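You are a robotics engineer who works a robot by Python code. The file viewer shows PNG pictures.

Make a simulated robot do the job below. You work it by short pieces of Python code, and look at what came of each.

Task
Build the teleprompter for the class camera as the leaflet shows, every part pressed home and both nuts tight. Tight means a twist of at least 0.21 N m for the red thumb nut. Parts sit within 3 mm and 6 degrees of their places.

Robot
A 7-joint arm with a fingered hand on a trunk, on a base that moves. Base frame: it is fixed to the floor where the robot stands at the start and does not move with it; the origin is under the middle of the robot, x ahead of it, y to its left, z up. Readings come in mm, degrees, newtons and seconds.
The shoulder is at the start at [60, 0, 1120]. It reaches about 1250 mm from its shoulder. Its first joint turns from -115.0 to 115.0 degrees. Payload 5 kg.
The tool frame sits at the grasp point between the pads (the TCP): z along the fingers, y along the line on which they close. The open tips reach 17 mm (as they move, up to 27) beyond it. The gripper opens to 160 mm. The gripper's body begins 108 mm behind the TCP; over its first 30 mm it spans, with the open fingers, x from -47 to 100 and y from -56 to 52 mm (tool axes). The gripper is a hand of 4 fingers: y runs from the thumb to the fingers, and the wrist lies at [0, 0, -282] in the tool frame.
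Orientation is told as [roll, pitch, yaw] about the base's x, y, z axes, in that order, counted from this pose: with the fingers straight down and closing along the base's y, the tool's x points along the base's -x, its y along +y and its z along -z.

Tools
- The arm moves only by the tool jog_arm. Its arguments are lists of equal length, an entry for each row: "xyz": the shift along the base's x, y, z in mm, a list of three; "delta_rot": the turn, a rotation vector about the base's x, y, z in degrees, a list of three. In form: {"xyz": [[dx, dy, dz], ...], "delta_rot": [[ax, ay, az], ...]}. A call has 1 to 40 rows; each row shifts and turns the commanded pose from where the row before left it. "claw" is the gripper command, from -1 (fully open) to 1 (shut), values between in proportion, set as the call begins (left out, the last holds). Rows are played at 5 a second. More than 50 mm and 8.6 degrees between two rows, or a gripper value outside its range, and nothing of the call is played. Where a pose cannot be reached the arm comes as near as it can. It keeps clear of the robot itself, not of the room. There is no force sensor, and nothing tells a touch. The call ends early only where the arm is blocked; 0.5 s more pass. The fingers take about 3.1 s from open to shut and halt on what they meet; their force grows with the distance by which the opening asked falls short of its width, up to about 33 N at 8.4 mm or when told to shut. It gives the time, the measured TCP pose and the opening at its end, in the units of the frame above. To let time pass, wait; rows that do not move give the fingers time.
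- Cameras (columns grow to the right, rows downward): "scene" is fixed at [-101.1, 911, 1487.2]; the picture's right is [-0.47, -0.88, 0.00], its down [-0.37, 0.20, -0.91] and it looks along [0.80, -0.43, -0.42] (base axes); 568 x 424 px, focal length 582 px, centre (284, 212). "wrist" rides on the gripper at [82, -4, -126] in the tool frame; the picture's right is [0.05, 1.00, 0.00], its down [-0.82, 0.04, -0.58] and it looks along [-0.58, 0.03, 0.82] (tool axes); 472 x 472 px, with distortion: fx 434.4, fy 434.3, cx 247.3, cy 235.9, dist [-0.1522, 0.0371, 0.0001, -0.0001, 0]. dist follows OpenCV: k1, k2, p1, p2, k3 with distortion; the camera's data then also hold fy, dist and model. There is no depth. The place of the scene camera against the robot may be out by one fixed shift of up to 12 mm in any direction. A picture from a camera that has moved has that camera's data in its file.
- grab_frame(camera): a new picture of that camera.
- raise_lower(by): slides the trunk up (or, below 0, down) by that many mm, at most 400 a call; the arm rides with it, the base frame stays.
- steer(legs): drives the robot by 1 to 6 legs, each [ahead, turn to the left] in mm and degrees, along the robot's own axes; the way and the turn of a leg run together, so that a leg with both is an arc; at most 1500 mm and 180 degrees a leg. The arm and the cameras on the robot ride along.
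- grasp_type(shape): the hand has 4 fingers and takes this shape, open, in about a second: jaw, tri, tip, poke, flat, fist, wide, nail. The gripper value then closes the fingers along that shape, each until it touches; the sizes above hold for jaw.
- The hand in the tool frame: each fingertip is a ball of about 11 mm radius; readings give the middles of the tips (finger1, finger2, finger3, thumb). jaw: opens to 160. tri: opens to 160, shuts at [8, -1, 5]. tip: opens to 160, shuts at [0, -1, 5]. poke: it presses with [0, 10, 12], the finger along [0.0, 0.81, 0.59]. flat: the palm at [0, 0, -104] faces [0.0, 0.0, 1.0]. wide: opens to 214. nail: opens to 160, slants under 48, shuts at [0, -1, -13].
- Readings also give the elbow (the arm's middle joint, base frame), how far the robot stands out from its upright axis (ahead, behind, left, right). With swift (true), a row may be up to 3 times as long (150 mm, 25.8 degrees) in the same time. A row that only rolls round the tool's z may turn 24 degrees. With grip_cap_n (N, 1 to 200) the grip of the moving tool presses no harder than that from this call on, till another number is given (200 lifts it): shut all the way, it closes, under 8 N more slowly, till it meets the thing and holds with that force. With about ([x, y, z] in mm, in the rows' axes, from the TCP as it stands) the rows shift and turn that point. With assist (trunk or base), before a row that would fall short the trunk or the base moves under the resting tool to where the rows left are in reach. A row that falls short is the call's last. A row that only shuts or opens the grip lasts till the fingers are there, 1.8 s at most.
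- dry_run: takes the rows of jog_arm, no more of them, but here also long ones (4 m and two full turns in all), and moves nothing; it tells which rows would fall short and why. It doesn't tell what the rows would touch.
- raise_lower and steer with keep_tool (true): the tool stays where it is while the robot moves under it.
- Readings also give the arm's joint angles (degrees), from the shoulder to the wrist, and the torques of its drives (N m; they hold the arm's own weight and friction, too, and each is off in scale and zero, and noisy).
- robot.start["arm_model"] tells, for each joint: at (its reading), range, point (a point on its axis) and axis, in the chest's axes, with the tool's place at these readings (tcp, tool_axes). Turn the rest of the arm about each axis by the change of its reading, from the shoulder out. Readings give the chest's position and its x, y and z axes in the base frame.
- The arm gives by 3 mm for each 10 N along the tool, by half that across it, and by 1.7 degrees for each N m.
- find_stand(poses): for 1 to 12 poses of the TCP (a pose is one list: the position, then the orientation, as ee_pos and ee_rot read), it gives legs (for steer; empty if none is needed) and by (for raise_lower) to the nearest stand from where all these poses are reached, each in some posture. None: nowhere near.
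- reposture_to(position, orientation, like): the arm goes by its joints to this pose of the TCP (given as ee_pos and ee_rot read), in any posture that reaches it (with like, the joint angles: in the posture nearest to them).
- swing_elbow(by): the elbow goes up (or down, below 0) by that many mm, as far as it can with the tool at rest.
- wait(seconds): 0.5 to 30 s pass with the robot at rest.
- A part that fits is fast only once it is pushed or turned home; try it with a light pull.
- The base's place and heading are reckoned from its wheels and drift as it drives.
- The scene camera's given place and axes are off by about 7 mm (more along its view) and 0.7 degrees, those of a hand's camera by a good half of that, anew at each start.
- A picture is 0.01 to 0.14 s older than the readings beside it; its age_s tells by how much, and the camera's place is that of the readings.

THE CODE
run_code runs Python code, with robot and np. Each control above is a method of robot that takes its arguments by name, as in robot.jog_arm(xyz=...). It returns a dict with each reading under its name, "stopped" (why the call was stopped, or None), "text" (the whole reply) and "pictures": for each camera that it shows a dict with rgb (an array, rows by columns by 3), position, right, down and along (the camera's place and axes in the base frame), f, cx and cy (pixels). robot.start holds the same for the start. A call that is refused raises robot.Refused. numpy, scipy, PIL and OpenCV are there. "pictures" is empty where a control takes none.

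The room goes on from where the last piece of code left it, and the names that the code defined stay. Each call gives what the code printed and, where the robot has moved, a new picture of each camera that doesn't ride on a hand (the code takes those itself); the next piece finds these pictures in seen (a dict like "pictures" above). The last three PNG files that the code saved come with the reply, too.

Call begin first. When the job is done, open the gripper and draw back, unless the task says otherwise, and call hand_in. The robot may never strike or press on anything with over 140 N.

Request:
begin()

```text
The code runs in /workdir/runs/start0.
time: 0.0
ee_pos: [709.0, 43.1, 1080.0]
ee_rot: [-0.1, 0.1, 0.0]
finger_gap: 160.0
shape: jaw
fingertips: [[29.7, 89.9, 7.0], [-0.5, 90.5, 7.5], [-30.1, 90.4, 7.2], [0.0, -91.2, 4.2]]
joint angles: [10.8, 23.8, 19.1, 98.5, -8.9, 59.2, -78.7]
joint torques: [-1.69, -32.8, 1.49, -21.18, -0.1, -0.23, -0.19]
elbow: [296.5, -31.7, 1560.3]
trunk travel left (down, up): [-475.0, 515.0]
robot x, y, heading: [1.5, 0.9, -0.1]
stands out: [766.0, 310.0, 350.0, 350.0]
chest position: [-0.5, 0.1, 1120.0]
chest axes: [[1.0, 0.0, -0.0001], [0.0, 1.0, -0.0001], [0.0001, 0.0001, 1.0]]
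at 0 s; pictures: scene
```

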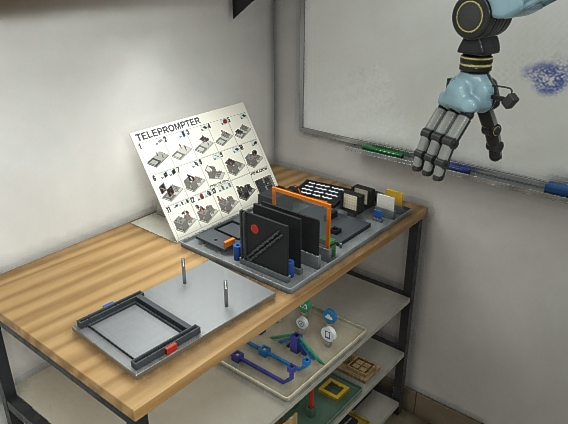

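```python
print({k:v for k,v in robot.start.items() if k not in('pictures','text')})
from PIL import Image
import cv2
r=robot.grab_frame(camera='wrist')
print(r['text'])
p=r['pictures']['wrist']
print({k:v for k,v in p.items() if k!='rgb'})
Image.fromarray(p['rgb']).save('w.png')
s=robot.start['pictures']['scene']
print({k:v for k,v in s.items() if k!='rgb'})
Image.fromarray(s['rgb']).resize((568*3,424*3),Image.LANCZOS).save('s.png')
print([a for a in dir(robot) if not a.startswith('_')])
```

```text
{'stopped': None, 'time': 0.0, 'ee_pos': [709.0, 43.1, 1080.0], 'ee_rot': [-0.1, 0.1, 0.0], 'finger_gap': 160.0, 'shape': 'jaw', 'fingertips': [[29.7, 89.9, 7.0], [-0.5, 90.5, 7.5], [-30.1, 90.4, 7.2], [0.0, -91.2, 4.2]], 'joint angles': [10.8, 23.8, 19.1, 98.5, -8.9, 59.2, -78.7], 'joint torques': [-1.69, -32.8, 1.49, -21.18, -0.1, -0.23, -0.19], 'elbow': [296.5, -31.7, 1560.3], 'trunk travel left (down, up)': [-475.0, 515.0], 'robot x, y, heading': [1.5, 0.9, -0.1], 'stands out': [766.0, 310.0, 350.0, 350.0], 'chest position': [-0.5, 0.1, 1120.0], 'chest axes': [[1.0, 0.0, -0.0001], [0.0, 1.0, -0.0001], [0.0001, 0.0001, 1.0]], 'arm_model': {'at': [10.83, 23.78, 19.07, 98.49, -8.87, 59.19, -78.71], 'range': [[-112.0, 112.0], [-18.0, 155.0], [-147.0, 147.0], [2.0, 147.0], [-164.0, 164.0], [-115.0, 115.0], [-172.0, 172.0]], 'point': [[59.9, -0.1, -99.9], [59.9, -0.1, 0.1], [119.2, -11.4, 137.1], [297.0, -31.1, 440.4], [443.9, -8.6, 401.6], [707.9, 44.0, 241.1], [707.9, 44.0, 171.1]], 'axis': [[0.0001, 0.0001, -1.0], [0.188, 0.9822, 0.0001], [0.396, -0.0759, 0.9151], [-0.116, 0.9845, 0.1318], [0.8424, 0.1679, -0.5121], [-0.1958, 0.9806, -0.0006], [0.0003, -0.0005, -1.0]], 'slides': [False, False, False, False, False, False, False], 'tcp': [708.0, 43.9, -40.6], 'tool_axes': [[-1.0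, -0.0001, -0.0003], [-0.0001, 1.0, -0.0005], [0.0003, -0.0005, -1.0]]}}
taken
{'position': array([ 625.8,   38. , 1204.1]), 'right': array([-5.120e-02,  9.987e-01, -9.000e-04]), 'down': array([0.8151, 0.0422, 0.5778]), 'along': array([ 0.5771,  0.0289, -0.8162]), 'f': 434.4, 'cx': 247.3, 'cy': 235.9, 'fy': 434.3, 'dist': array([-1.522e-01,  3.710e-02,  1.000e-04, -1.000e-04,  0.000e+00]), 'model': 'radial', 'age_s': 0.023}
{'position': array([-101.1,  911. , 1487.2]), 'right': array([-0.4709, -0.8822,  0.    ]), 'down': array([-0.373 ,  0.1991, -0.9062]), 'along': array([ 0.7995, -0.4267, -0.4228]), 'f': 582.5, 'cx': 284.0, 'cy': 212.0, 'age_s': 0.049}
['Refused', 'start']
at 0 s; pictures: w.png, s.png
```

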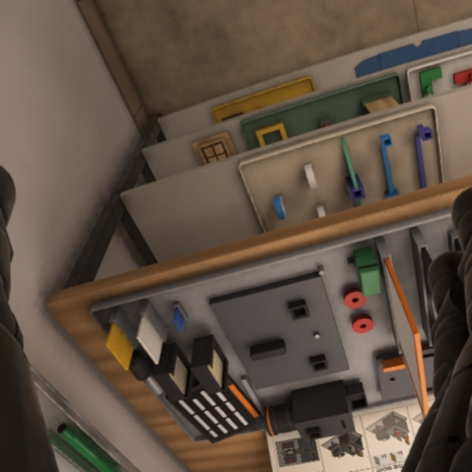

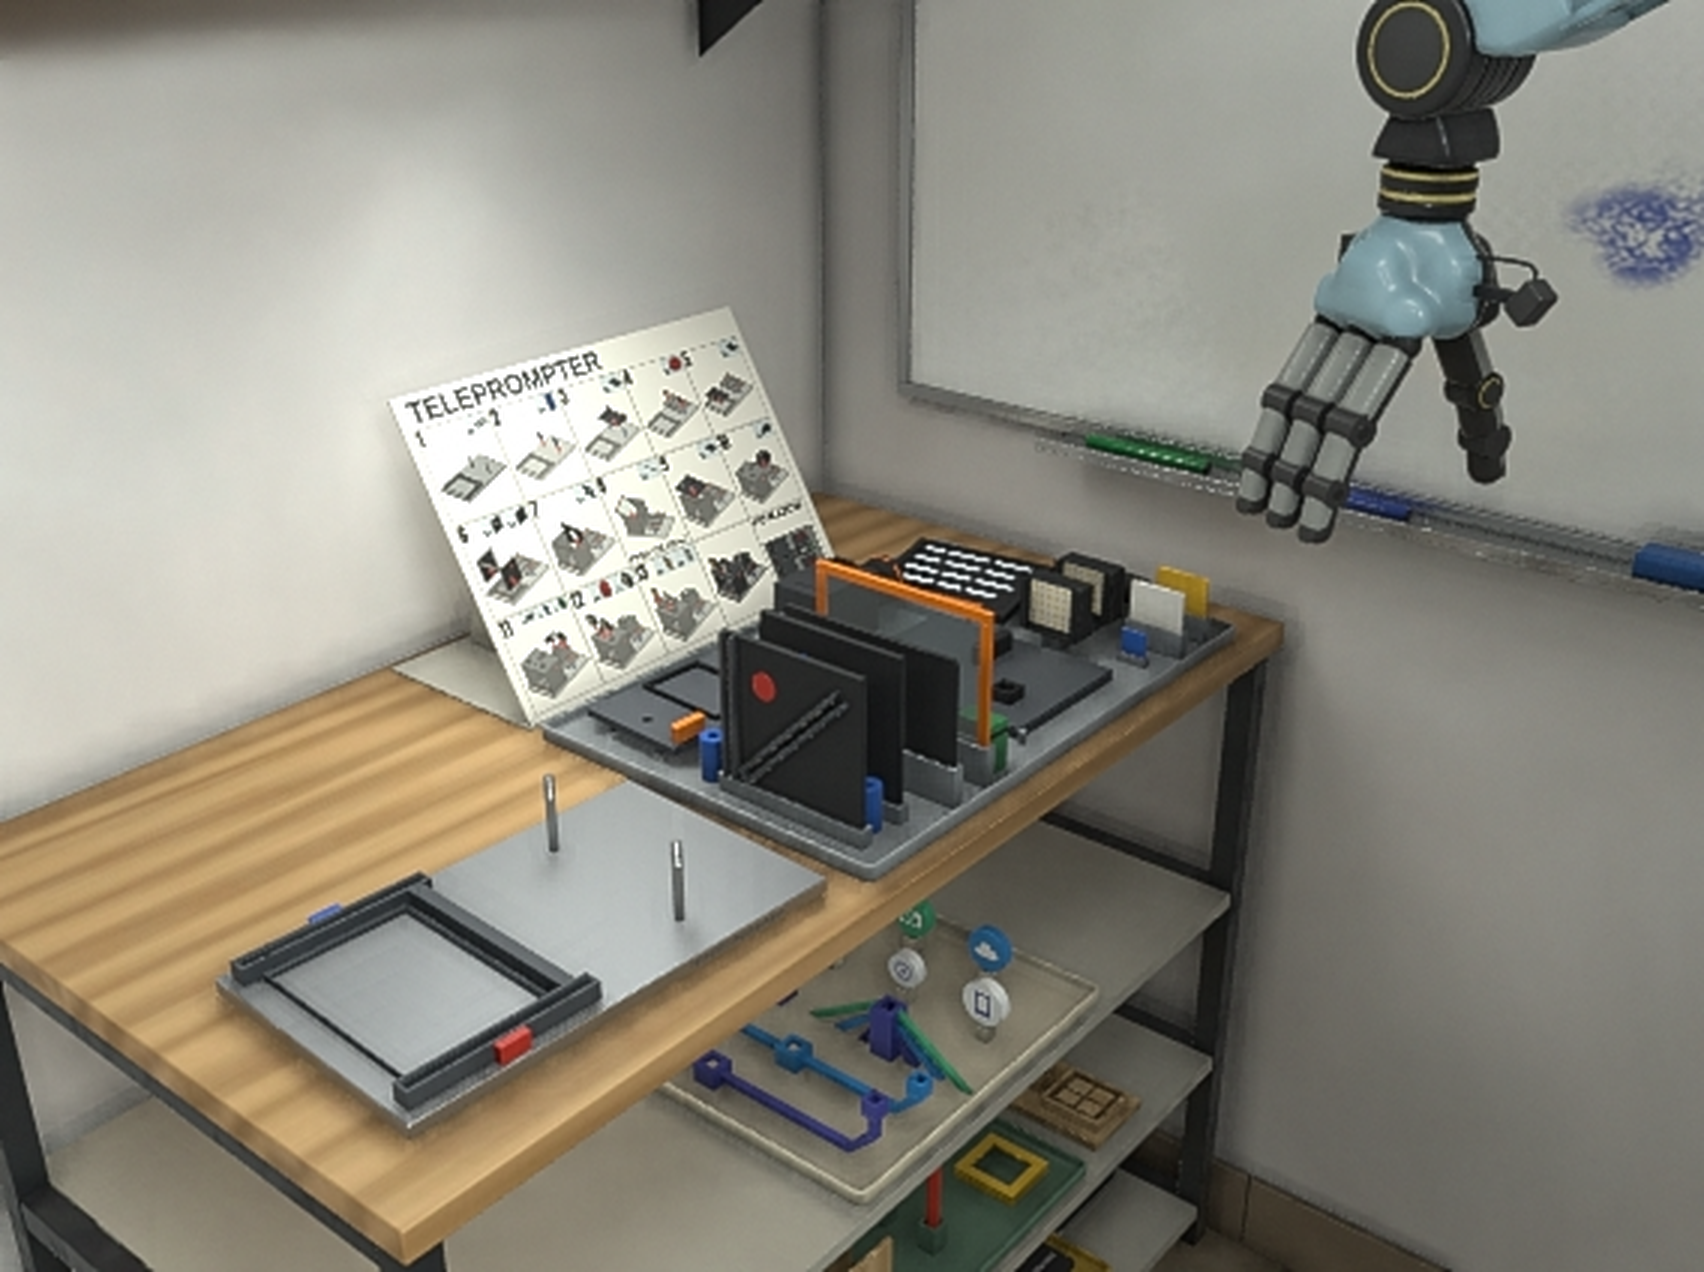

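```python
import numpy as np, cv2, time, pickle
from PIL import Image, ImageDraw
from scipy.spatial.transform import Rotation as Rot
np.set_printoptions(precision=1,suppress=True,linewidth=160)
R0=np.diag([-1.,1,-1])
def rpy2R(r): return Rot.from_euler('xyz',r,degrees=True).as_matrix()@R0
def R2rpy(R): return Rot.from_matrix(R@R0).as_euler('xyz',degrees=True)
def Kd(p):
    K=np.array([[p['f'],0,p['cx']],[0,p.get('fy',p['f']),p['cy']],[0,0,1.]])
    return K,np.array(p.get('dist',np.zeros(5)),float)
def camR(p):
    M=np.array([p['right'],p['down'],p['along']],float).T
    U,_,V=np.linalg.svd(M); return U@V
def ray(p,u,v):
    K,d=Kd(p)
    x=cv2.undistortPointsIter(np.array([[[u,v]]],float),K,d,None,None,(3,50,1e-9))[0,0]
    w=camR(p)@np.array([x[0],x[1],1.]); return np.array(p['position'],float),w/np.linalg.norm(w)
def proj(p,X):
    K,d=Kd(p); X=np.atleast_2d(np.array(X,float))
    Y=(X-p['position'])@camR(p)
    return cv2.projectPoints(Y,np.zeros(3),np.zeros(3),K,d)[0][:,0]
def onz(p,u,v,z):
    o,w=ray(p,u,v); return o+w*(z-o[2])/w[2]
def tri(obs):
    A=np.zeros((3,3));b=np.zeros(3);rs=[]
    for p,u,v in obs:
        o,w=ray(p,u,v);M=np.eye(3)-np.outer(w,w);A+=M;b+=M@o;rs.append((o,M))
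    X=np.linalg.solve(A,b)
    return X,np.array([np.linalg.norm(M@(X-o)) for o,M in rs])
S0=s;W0=p
print(tri([(S0,427,208),(W0,48,297)]))
print(tri([(S0,411,208),(W0,92,311)]))
z=tri([(S0,427,208),(W0,48,297)])[0][2]
for n,uv in dict(nearleft=(404,1235),leafBL=(530,722),trayFL=(870,880),trayBL=(545,740),b1=(410,1135),b2=(825,895),b3=(628,790),b4=(218,995),back=(0,825),back2=(815,493)).items():
    print(n,onz(S0,uv[0]/3,uv[1]/3,z))
```

```text
(array([1095. , -232.5,  746.9]), array([16.5, 16.5]))
(array([1096.9, -163.4,  763.2]), array([10.8, 10.8]))
nearleft [698.6 777.5 746.9]
leafBL [1273.4  508.2  746.9]
trayFL [899.5 361.2 746.9]
trayBL [1234.3  507.5  746.9]
b1 [780.9 751.6 746.9]
b2 [897.4 401.3 746.9]
b3 [1116.7  475.   746.9]
b4 [985.3 831.1 746.9]
back [1304.2  946.5  746.9]
back2 [1682.4   10.   746.9]
at 0 s; pictures: none, as the robot has not moved
```

```python
LOG=[]
ST={'r':robot.start}
def upd(r):
    ST['r']=r; return r
def pos(): return np.array(ST['r']['ee_pos'],float)
def ori(): return rpy2R(ST['r']['ee_rot'])
def brief(r=None):
    r=r or ST['r']
    print('t',r['time'],'pos',r['ee_pos'],'rot',r['ee_rot'],'gap',r['finger_gap'],'stop',r['stopped'])
def rows_to(p0,Ra,p1,Rb,step=40,astep=8):
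    d=np.array(p1,float)-p0; rv=Rot.from_matrix(Rb@Ra.T).as_rotvec(degrees=True)
    n=int(max(1,np.ceil(np.linalg.norm(d)/step),np.ceil(np.linalg.norm(rv)/astep)))
    return [list(d/n)]*n,[list(rv/n)]*n
r=upd(robot.jog_arm(xyz=[[-30,0,20]]*4,delta_rot=[[0,0,0]]*4)); print(r['text'])
r=upd(robot.steer(legs=[[0,11.7],[440,0],[0,9.8]])); print(r['text'])
r=robot.grab_frame(camera='wrist'); print(r.keys())
W1=r['pictures']['wrist']
Image.fromarray(W1['rgb'][::-1,::-1]).resize((944,944),Image.LANCZOS).save('w.png')
```

```text
time: 1.3
ee_pos: [589.0, 44.8, 1157.4]
ee_rot: [0.1, -0.4, 0.0]
finger_gap: 160.0
shape: jaw
fingertips: [[29.8, 89.5, 6.0], [-0.2, 89.9, 6.1], [-30.4, 89.2, 6.5], [0.0, -91.2, 4.2]]
joint angles: [14.1, 6.7, 20.5, 110.7, -2.7, 62.8, -82.5]
joint torques: [-1.45, -22.99, -1.3, -21.58, -0.18, -0.22, -0.21]
elbow: [158.7, -7.4, 1613.2]
joints allow a turn about the tool's z of: [260.0, -90.0]
trunk travel left (down, up): [-475.0, 515.0]
robot x, y, heading: [1.6, 0.9, -0.1]
stands out: [641.0, 310.0, 350.0, 350.0]
chest position: [-0.0, 0.1, 1120.0]
chest axes: [[1.0, 0.0, -0.0005], [0.0, 1.0, 0.0], [0.0005, 0.0, 1.0]]
time: 5.6
ee_pos: [956.5, 348.8, 1157.3]
ee_rot: [-0.1, 0.0, 21.8]
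finger_gap: 160.0
shape: jaw
fingertips: [[29.8, 89.5, 6.0], [-0.2, 89.9, 6.1], [-30.4, 89.2, 6.5], [0.0, -91.2, 4.2]]
joint angles: [14.0, 7.0, 20.4, 110.4, -2.8, 63.1, -82.4]
joint torques: [-1.7, -21.54, -0.55, -21.76, -0.1, -0.15, -0.28]
elbow: [581.2, 142.1, 1611.3]
trunk travel left (down, up): [-475.0, 515.0]
robot x, y, heading: [430.7, 86.1, 21.9]
stands out: [643.0, 310.0, 350.0, 350.0]
chest position: [426.3, 87.9, 1120.4]
chest axes: [[0.9283, 0.3718, 0.0], [-0.3718, 0.9283, -0.0003], [-0.0001, 0.0002, 1.0]]
dict_keys(['stopped', 'text', 'taken', 'pictures'])
at 6 s; pictures: scene, w.png
```

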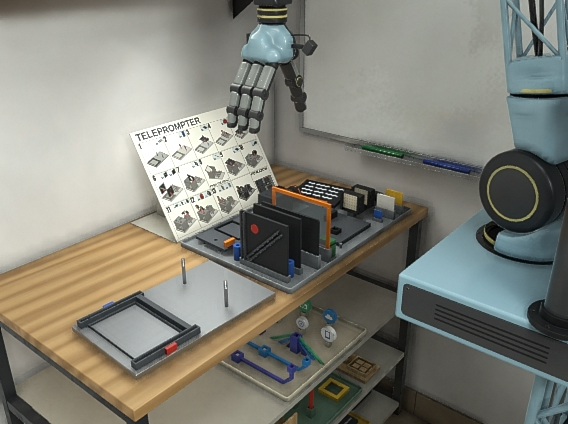

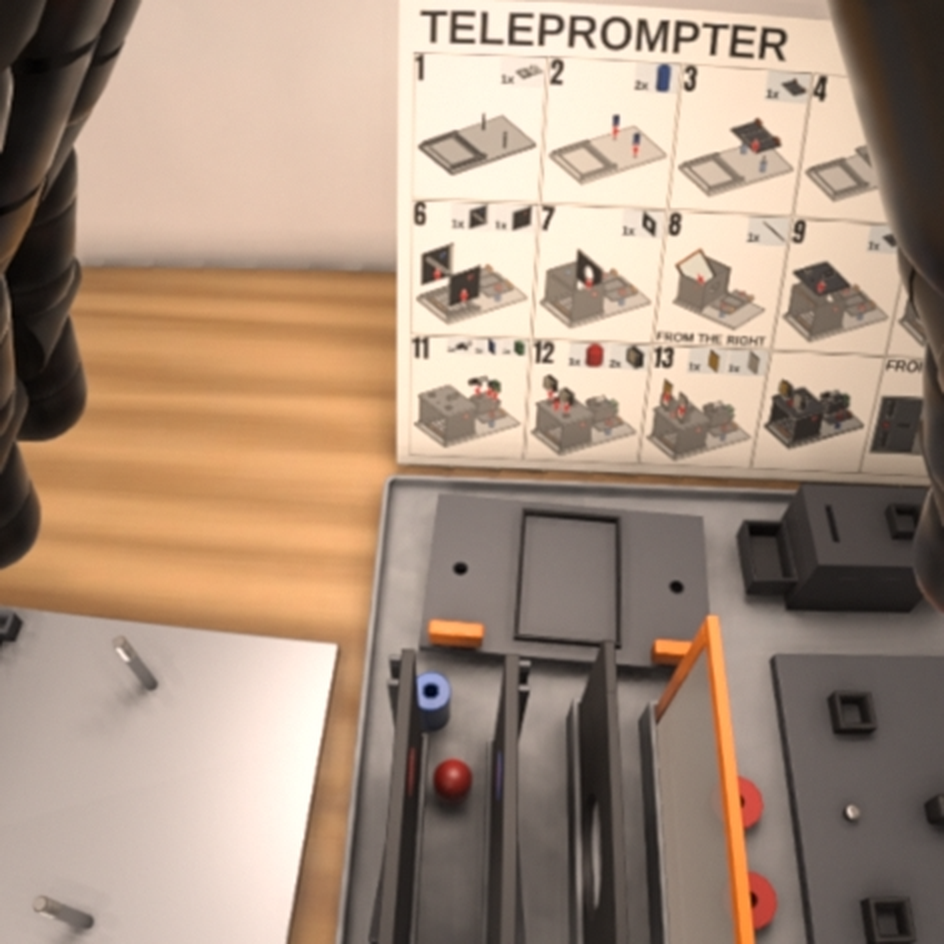

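```python
HD=21.9; ORG=np.array([430.7,86.1,0]); RW=Rot.from_euler('z',HD,degrees=True).as_matrix()
def b2w(X): return (np.array(X,float)-ORG)@RW
def w2b(X): return np.array(X,float)@RW.T+ORG
def pw(p):
    q=dict(p); q['position']=b2w(p['position'])
    for k in('right','down','along'): q[k]=np.array(p[k])@RW
    return q
def pos(): return b2w(ST['r']['ee_pos'])
def ori(): return RW.T@rpy2R(ST['r']['ee_rot'])
def brief(r=None):
    r=r or ST['r']
    print('t',r['time'],'pos',pos(),'rpy',R2rpy(ori()),'gap',r['finger_gap'],'stop',r['stopped'])
def jog(xyz,rot=None,**k):
    xyz=np.atleast_2d(np.array(xyz,float))
    rot=np.zeros_like(xyz) if rot is None else np.atleast_2d(np.array(rot,float))
    if 'about' in k: k['about']=(RW@np.array(k['about'],float)).tolist()
    r=upd(robot.jog_arm(xyz=(xyz@RW.T).tolist(),delta_rot=(rot@RW.T).tolist(),**k))
    if r['stopped']: print('STOPPED',r['stopped'])
    return r
def goto(p,R=None,step=40,astep=8,fix=1,tol=0.6,**k):
    if R is None: R=ori()
    R=np.array(R,float)
    if R.shape==(3,): R=rpy2R(R)
    x,a=rows_to(pos(),ori(),p,R,step,astep)
    for i in range(0,len(x),40):
        r=jog(x[i:i+40],a[i:i+40],**k)
        if r['stopped']: return r
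    for i in range(fix):
        e=np.array(p)-pos(); ea=Rot.from_matrix(R@ori().T).as_rotvec(degrees=True)
        if np.linalg.norm(e)>15 or np.linalg.norm(ea)>5: print('FAR OFF',e,ea); break
        if np.linalg.norm(e)<tol and np.linalg.norm(ea)<0.25: break
        r=jog([e],[ea])
    return r
PICS={}
def snap(name=None,cam='wrist'):
    p=pw(robot.grab_frame(camera=cam)['pictures'][cam])
    p['cam']=cam; p['tcp']=pos(); p['R']=ori()
    if name: PICS[name]=p
    return p
def show(p,fn='w.png',box=None,sc=2,flip=False,grid=0,pts=None,gam=1.0,lines=None):
    im=p['rgb']
    if gam!=1: im=(255*(im/255.)**gam).astype(np.uint8)
    H,W=im.shape[:2]
    x0,y0,x1,y1=box or (0,0,W,H)
    I=Image.fromarray(im[y0:y1,x0:x1]).resize((int((x1-x0)*sc),int((y1-y0)*sc)),Image.BICUBIC)
    d=ImageDraw.Draw(I)
    f=lambda u,v:((u-x0+.5)*sc-.5,(v-y0+.5)*sc-.5)
    if pts is not None:
        for u,v in pts:
            a,b=f(u,v); d.line([a-5,b,a+5,b],fill=(0,255,0)); d.line([a,b-5,a,b+5],fill=(0,255,0))
    if lines is not None:
        for L in lines: d.line([f(u,v) for u,v in L],fill=(0,255,0))
    if grid:
        for u in range((x0//grid+1)*grid,x1,grid):
            a,_=f(u,0); d.line([a,0,a,8],fill=(255,255,0)); d.text((a+2,8),str(u),fill=(255,255,0))
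        for v in range((y0//grid+1)*grid,y1,grid):
            _,b=f(0,v); d.line([0,b,8,b],fill=(255,255,0)); d.text((10,b-4),str(v),fill=(255,255,0))
    if flip: I=I.rotate(180)
    I.save(fn)
S0=pw(s); W0=pw(W0); W1=pw(W1)
fl=lambda u,v:(471-(u+.5)/2+.5,471-(v+.5)/2+.5)
print('leaf BL',tri([(S0,530/3,722/3),(W1,*fl(397,463))]))
print('leaf 1 corner',tri([(S0,415/3,432/3),(W1,*fl(414,53))]))
print('stud far top',tri([(S0,549/3,777/3),(W1,*fl(119,641))]))
print('stud near top',tri([(S0,677/3,843/3),(W1,*fl(40,906))]))
print('plate corner',tri([(S0,628/3,782/3),(W1,*fl(337,645))]))
print('glass corner',tri([(S0,820/3,561/3),(W1,*fl(713,618))]))
brief()
```

```text
leaf BL (array([887.4, 105.3, 767.9]), array([12.9, 12.9]))
leaf 1 corner (array([1040.3,   92.6, 1000. ]), array([4.7, 4.7]))
stud far top (array([698.8, 243.1, 844. ]), array([10.4, 10.4]))
stud near top (array([556.3, 248.8, 848.2]), array([11.9, 11.9]))
plate corner (array([735.2, 131. , 777.4]), array([12.3, 12.3]))
glass corner (array([694.5, -64.1, 922. ]), array([13.8, 13.8]))
t 5.6 pos [ 585.8   47.6 1157.3] rpy [-0.1  0.  -0.1] gap 160.0 stop None
at 6 s; pictures: none, as the robot has not moved
```

```python
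CAM=np.array([82,-4,-126.])
def look(c,rpy,name=None,**k):
    R=rpy2R(rpy); goto(np.array(c,float)-R@CAM,R,**k); 
    return snap(name)
p=look([630,-110,1110],[0,-22,0],'L0'); brief(); show(p,flip=True)
print(ST['r']['text'])
```

```text
t 8.2 pos [ 751.8 -103.3 1023.9] rpy [ -0.1 -22.4  -0.3] gap 160.0 stop None
time: 8.2
ee_pos: [1166.8, 270.7, 1023.9]
ee_rot: [-0.1, -22.4, 21.6]
finger_gap: 160.0
shape: jaw
fingertips: [[29.8, 89.5, 6.0], [-0.2, 89.9, 6.1], [-30.4, 89.2, 6.5], [0.0, -91.2, 4.2]]
joint angles: [23.0, 23.0, 15.6, 110.4, -5.9, 25.3, -94.7]
joint torques: [-1.7, -31.26, 0.37, -20.92, -0.2, -1.21, -0.17]
elbow: [713.7, 118.5, 1562.1]
joints allow a turn about the tool's z of: [320.0, -130.0]
trunk travel left (down, up): [-475.0, 515.0]
robot x, y, heading: [430.8, 86.1, 21.9]
stands out: [801.0, 310.0, 350.0, 350.0]
chest position: [426.3, 87.7, 1120.4]
chest axes: [[0.9286, 0.3711, 0.0], [-0.3711, 0.9286, -0.0001], [-0.0001, 0.0001, 1.0]]
at 8 s; pictures: scene, w.png
```

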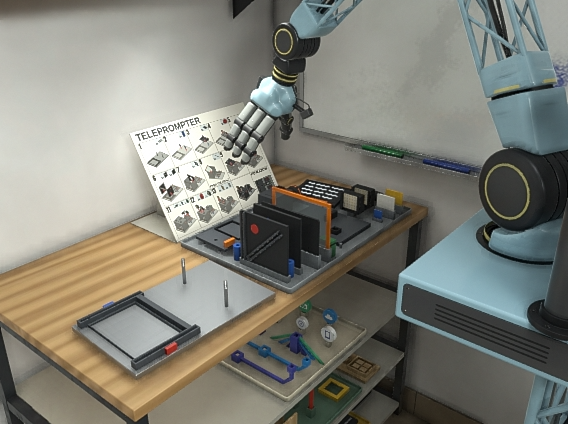

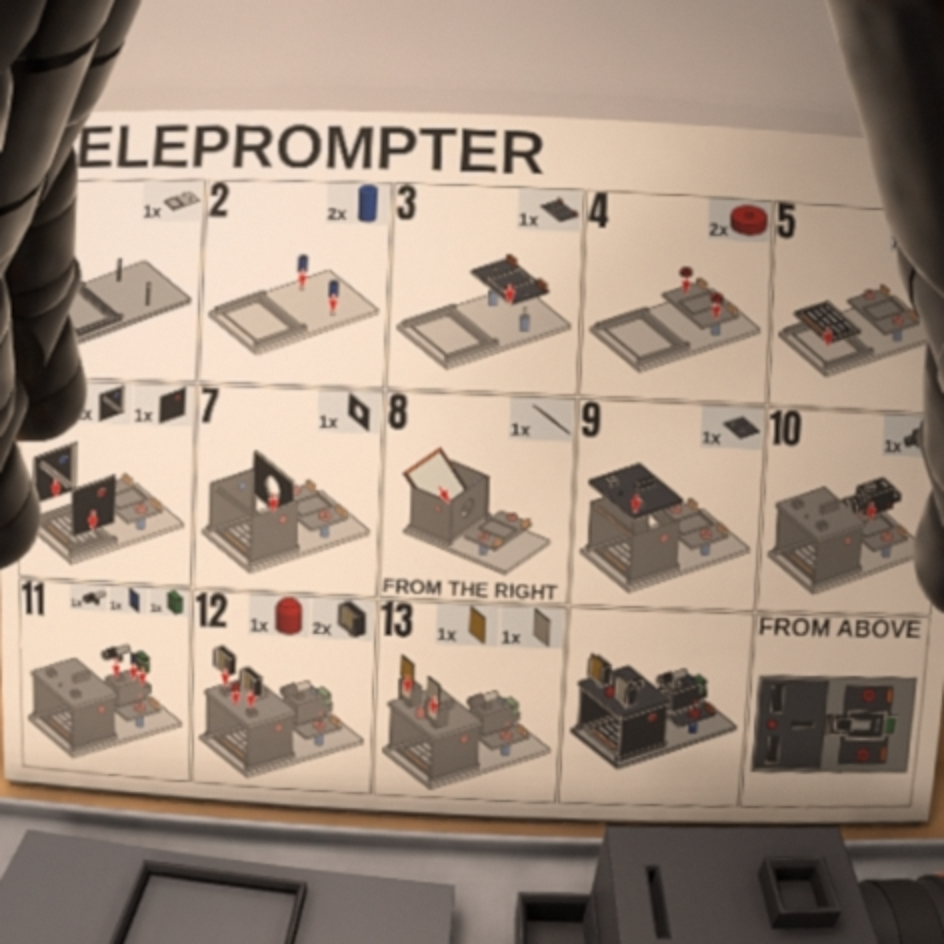

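```python
L0=PICS['L0']
prs=[((549,60),(207,181)),((683,66),(396,184)),((812,73),(587,190)),((541,203),(197,384)),((670,210),(385,391)),((531,340),(193,587)),((651,346),(378,598)),((767,352),(565,606)),((525,457),(189,781)),((752,466),(557,799))]
P=[]
for a,b in prs:
    X,e=tri([(W1,*fl(*a)),(L0,*fl(*b))]); P.append(X); print(X,e)
P=np.array(P); c=P.mean(0); n=np.linalg.svd(P-c)[2][2]; n*=np.sign(n[2]); print(c,n*100)
LC,LN=c,n
```

```text
[ 997.3    7.1 1015.6] [0.2 0.2]
[1000.2  -74.4 1014.8] [0.2 0.2]
[1005.1 -156.3 1013.8] [0. 0.]
[954.7   7.3 940. ] [1.2 1.2]
[953.5 -74.2 940.4] [1.3 1.3]
[911.2   7.9 862.1] [0. 0.]
[912.4 -73.3 860.3] [0. 0.]
[ 914.3 -154.1  858.3] [0.2 0.2]
[863.6   7.1 792.1] [1.5 1.5]
[ 864.7 -154.3  792. ] [1. 1.]
[937.7 -65.7 908.9] [-85.7  -2.6  51.5]
at 8 s; pictures: none, as the robot has not moved
```

```python
upd(robot.grasp_type(shape='wide'))
for row,(cx,cz) in enumerate([(790,1065),(738,978)]):
    ys=[40,-35,-115,-195,-270]
    if row: ys=ys[::-1]
    for y in ys:
        x=cx-(y+65)*0.03
        p=look([x,y,cz],[0,-22 if row==0 else -18,0],f'LF{row}_{y}')
        brief()
Lu=np.cross(LN,[0,0,1.]); Lu/=np.linalg.norm(Lu); Lu*=-np.sign(Lu[1]); Lv=np.cross(Lu,LN); Lv*=-np.sign(Lv[2])
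def rect(p,c,eu,ev,w,h,sc):
    a,b=np.meshgrid((np.arange(int(w*sc))-w*sc/2)/sc,(np.arange(int(h*sc))-h*sc/2)/sc)
    X=np.array(c)+a.reshape(-1,1)*eu+b.reshape(-1,1)*ev
    K,d=Kd(p); Y=(X-p['position'])@camR(p); x=Y[:,0]/Y[:,2]; y=Y[:,1]/Y[:,2]; r2=x*x+y*y
    f=1+d[0]*r2+d[1]*r2*r2
    u=(K[0,0]*x*f+K[0,2]).reshape(a.shape).astype(np.float32); v=(K[1,1]*y*f+K[1,2]).reshape(a.shape).astype(np.float32)
    return cv2.remap(p['rgb'],u,v,cv2.INTER_CUBIC)
def panel(i,j,key,sc=8):
    c=np.array([912.4,-73.3,861.])+Lu*81*(j-1.5)+Lv*88*(i-1.5)
    return rect(PICS[key],c,Lu,Lv,90,96,sc)
ys=[40,-35,-115,-195,-270]
PN={(i,j):panel(i,j,f'LF{0 if i==0 else 1}_{ys[j]}') for i in range(3) for j in range(5)}
Image.fromarray(np.hstack([PN[0,1],PN[0,2]])).save('a.png')
Image.fromarray(np.hstack([PN[0,3],PN[0,4]])).save('b.png')
Image.fromarray(np.hstack([PN[1,0],PN[1,1]])).save('c.png')
```

```text
t 11.5 pos [909.7  44.3 977.9] rpy [  0.2 -22.    0.1] gap 213.5 stop None
t 12.9 pos [913.3 -31.  978.1] rpy [ -0.1 -22.3  -0.2] gap 213.5 stop None
t 14.5 pos [ 914.8 -111.3  979.4] rpy [ -0.2 -22.2   0.2] gap 213.5 stop None
t 16.6 pos [ 916.1 -189.9  981.9] rpy [ -0.2 -22.1   0.2] gap 213.5 stop None
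t 18.0 pos [ 919.2 -266.4  980.5] rpy [ -0.2 -21.9  -0.1] gap 213.5 stop None
t 19.5 pos [ 861.1 -267.4  882. ] rpy [  0.2 -17.7   0.2] gap 213.5 stop None
t 20.9 pos [ 858.2 -188.9  884.3] rpy [  0.3 -17.7   0.1] gap 213.5 stop None
t 22.3 pos [ 856.6 -108.4  884.9] rpy [ -0.  -18.    0.2] gap 213.5 stop None
t 23.6 pos [855.2 -30.5 883.8] rpy [ -0.  -18.1   0.2] gap 213.5 stop None
t 25.0 pos [850.8  43.9 881.9] rpy [  0.  -18.1  -0. ] gap 213.5 stop None
at 25 s; pictures: scene, a.png, b.png, c.png
```

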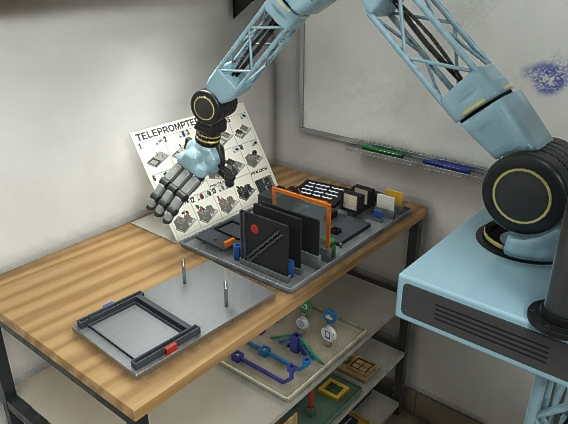

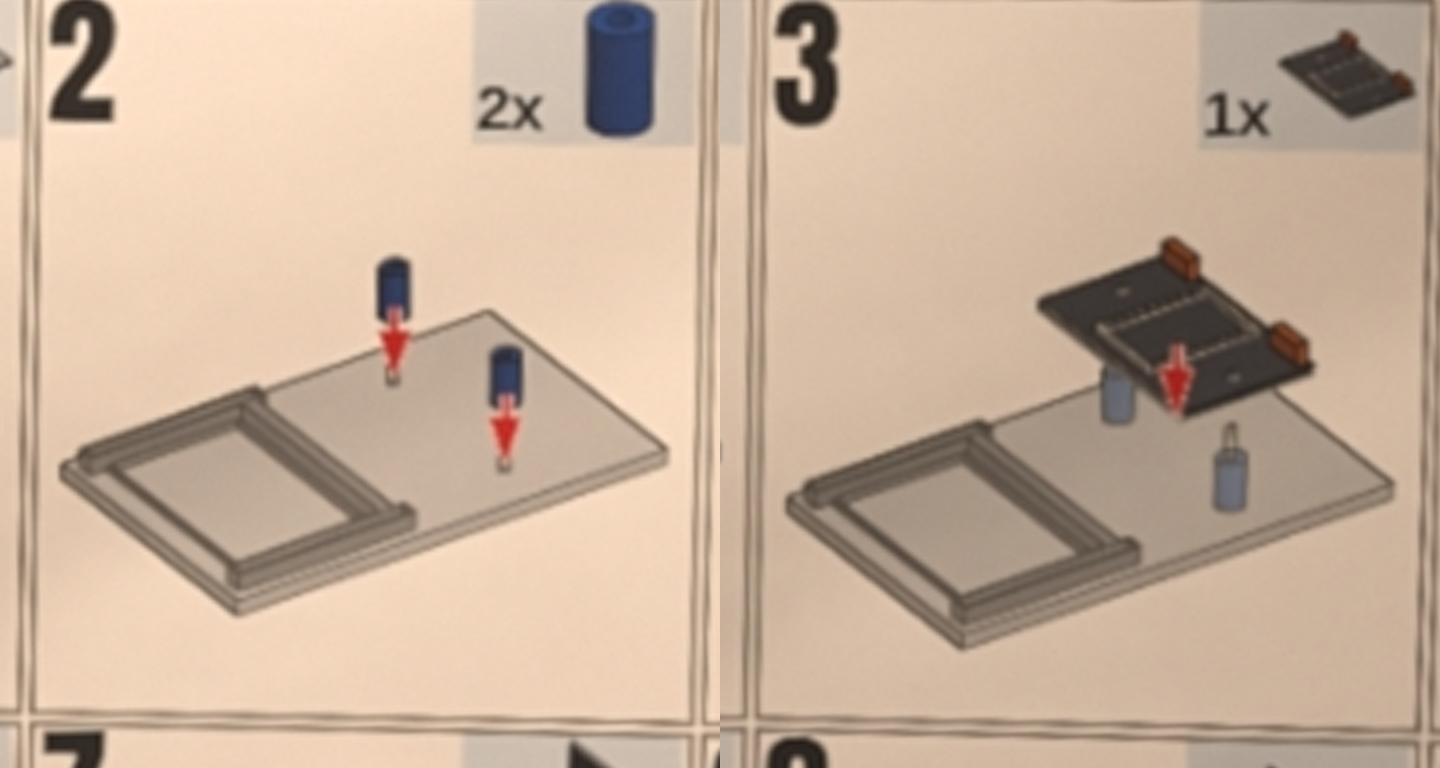

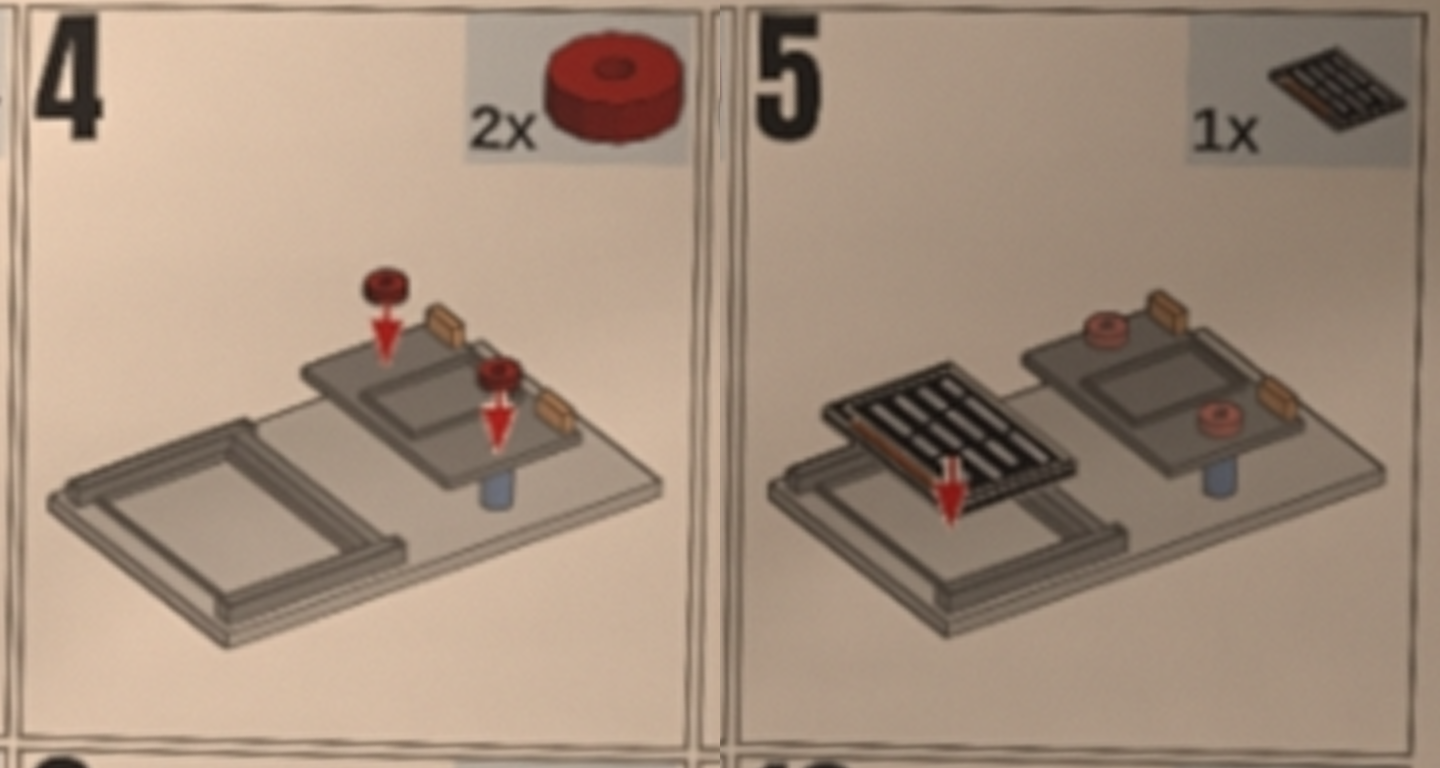

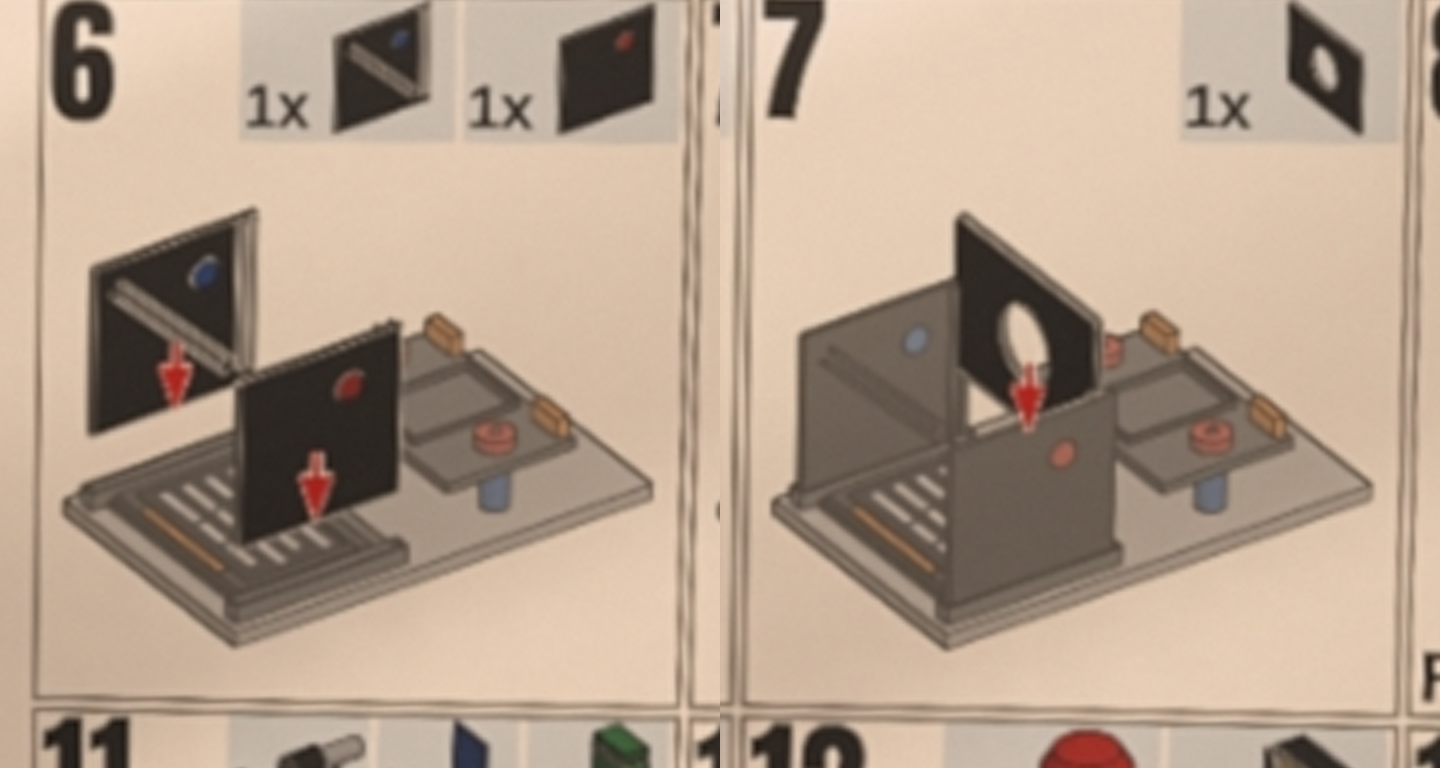

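```python
def panel(i,j,key,sc=8):
    c=np.array([912.4,-73.3,861.])+Lu*81*(j-1.5)+Lv*(88*(i-1.5)-4)
    im=rect(PICS[key],c,Lu,Lv,90,96,sc).astype(float)
    im=im/np.percentile(im.reshape(-1,3),90,axis=0); return (np.clip(im,0,1)**0.75*255).astype(np.uint8)
PN={(i,j):panel(i,j,f'LF{0 if i==0 else 1}_{ys[j]}') for i in range(3) for j in range(5)}
Image.fromarray(np.hstack([PN[1,2],PN[1,3]])).save('a.png')
Image.fromarray(np.hstack([PN[1,4],PN[2,0]])).save('b.png')
Image.fromarray(np.hstack([PN[2,1],PN[2,2]])).save('c.png')
```

```text
at 25 s; pictures: a.png, b.png, c.png
```

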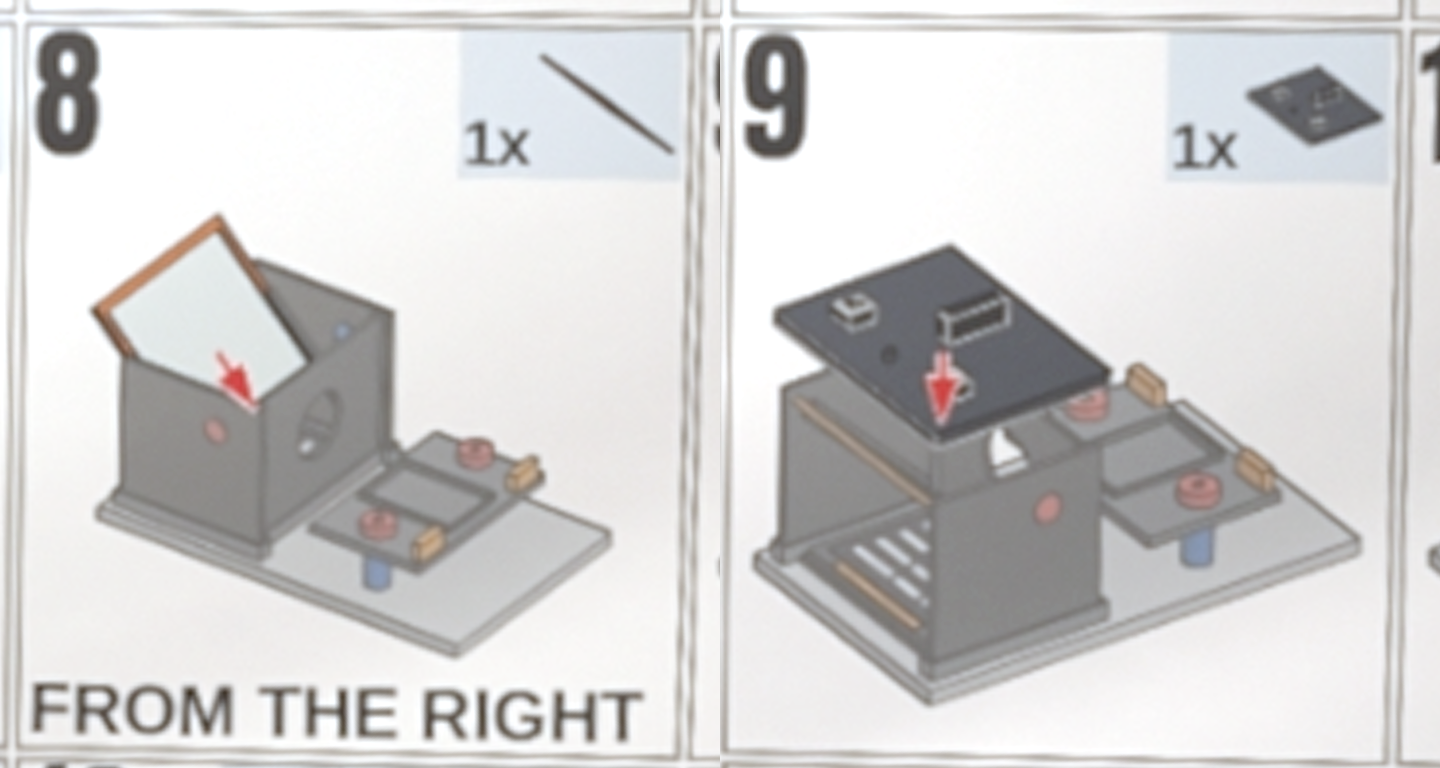

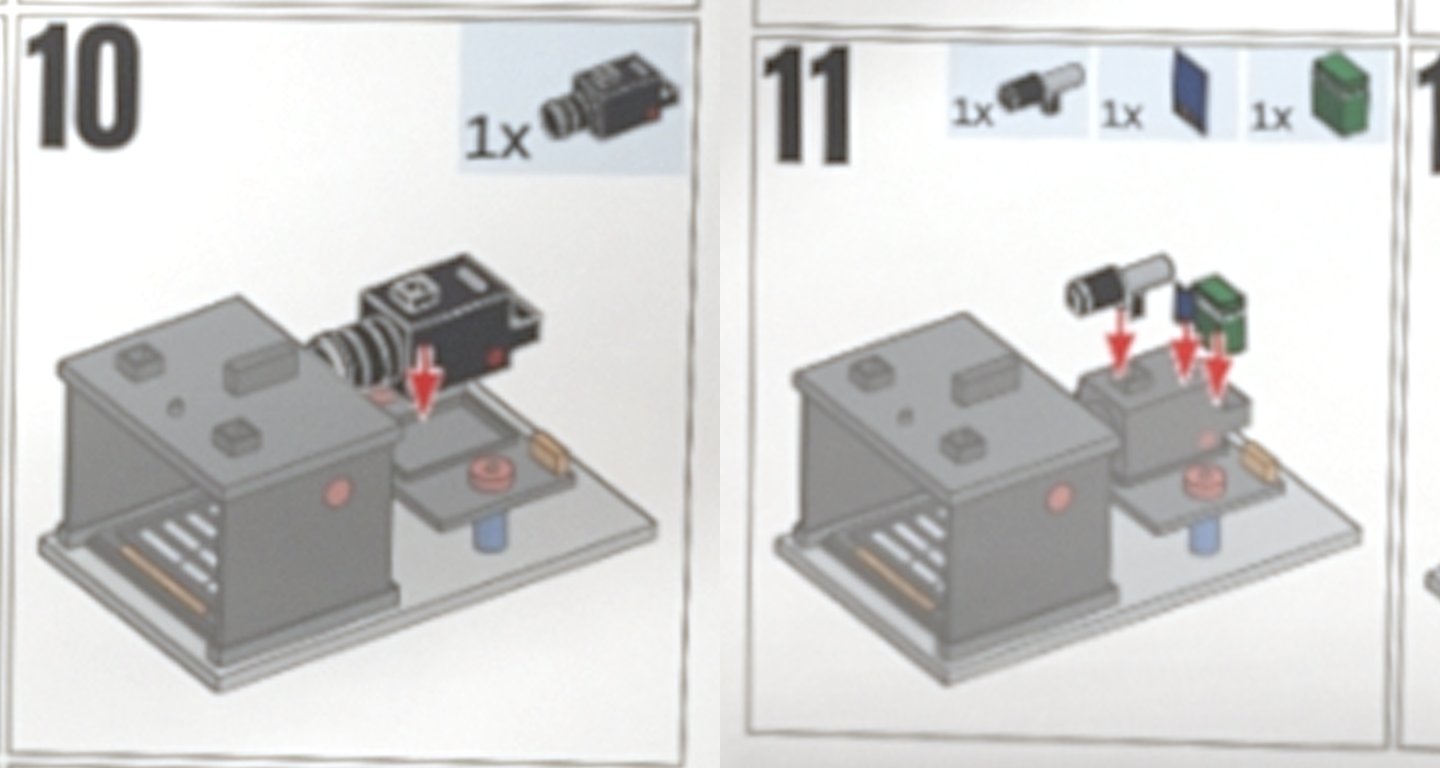

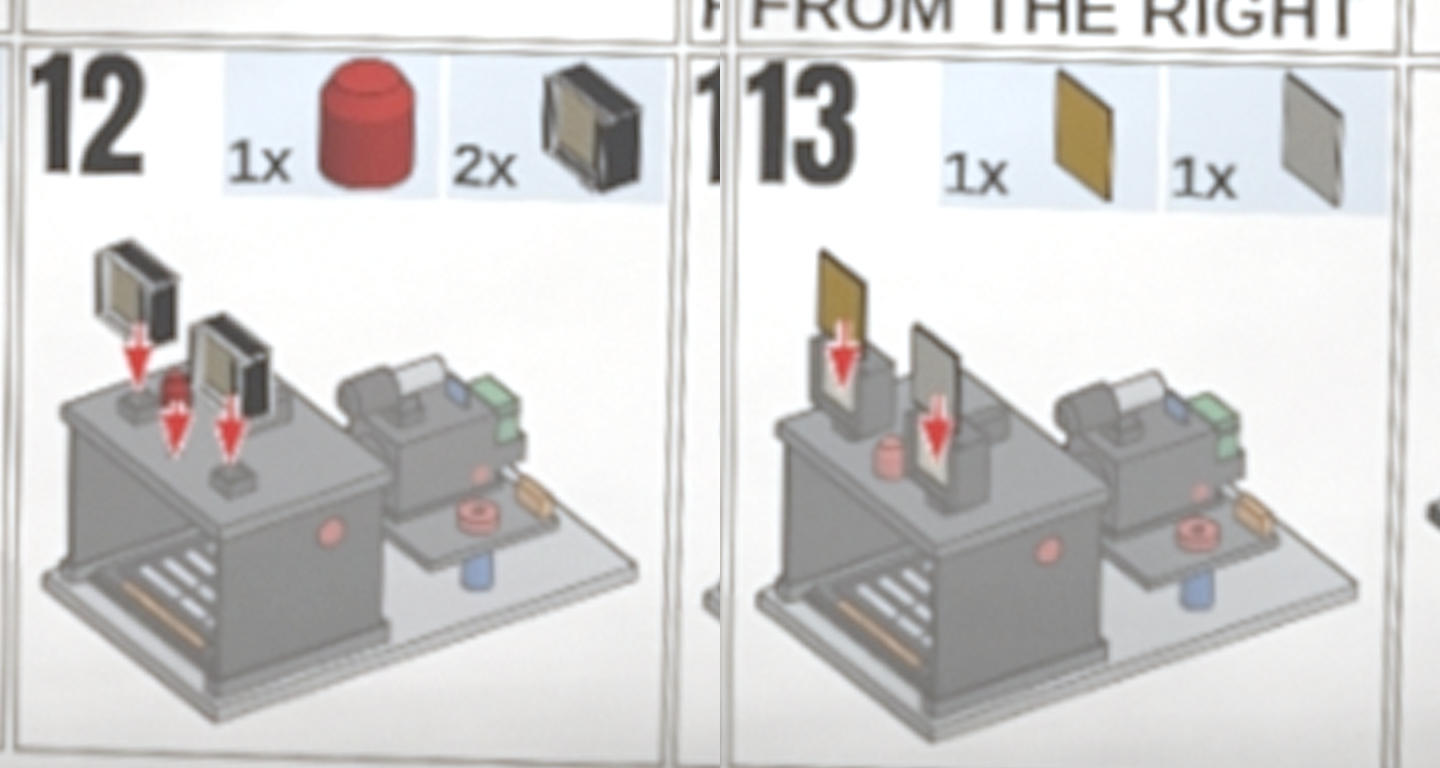

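```python
Image.fromarray(panel(2,3,'LF1_-195',13)).save('a.png')
Image.fromarray(panel(2,4,'LF1_-270',13)).save('b.png')
Image.fromarray(panel(2,0,'LF1_40',13)).save('c.png')
```

```text
at 25 s; pictures: a.png, b.png, c.png
```

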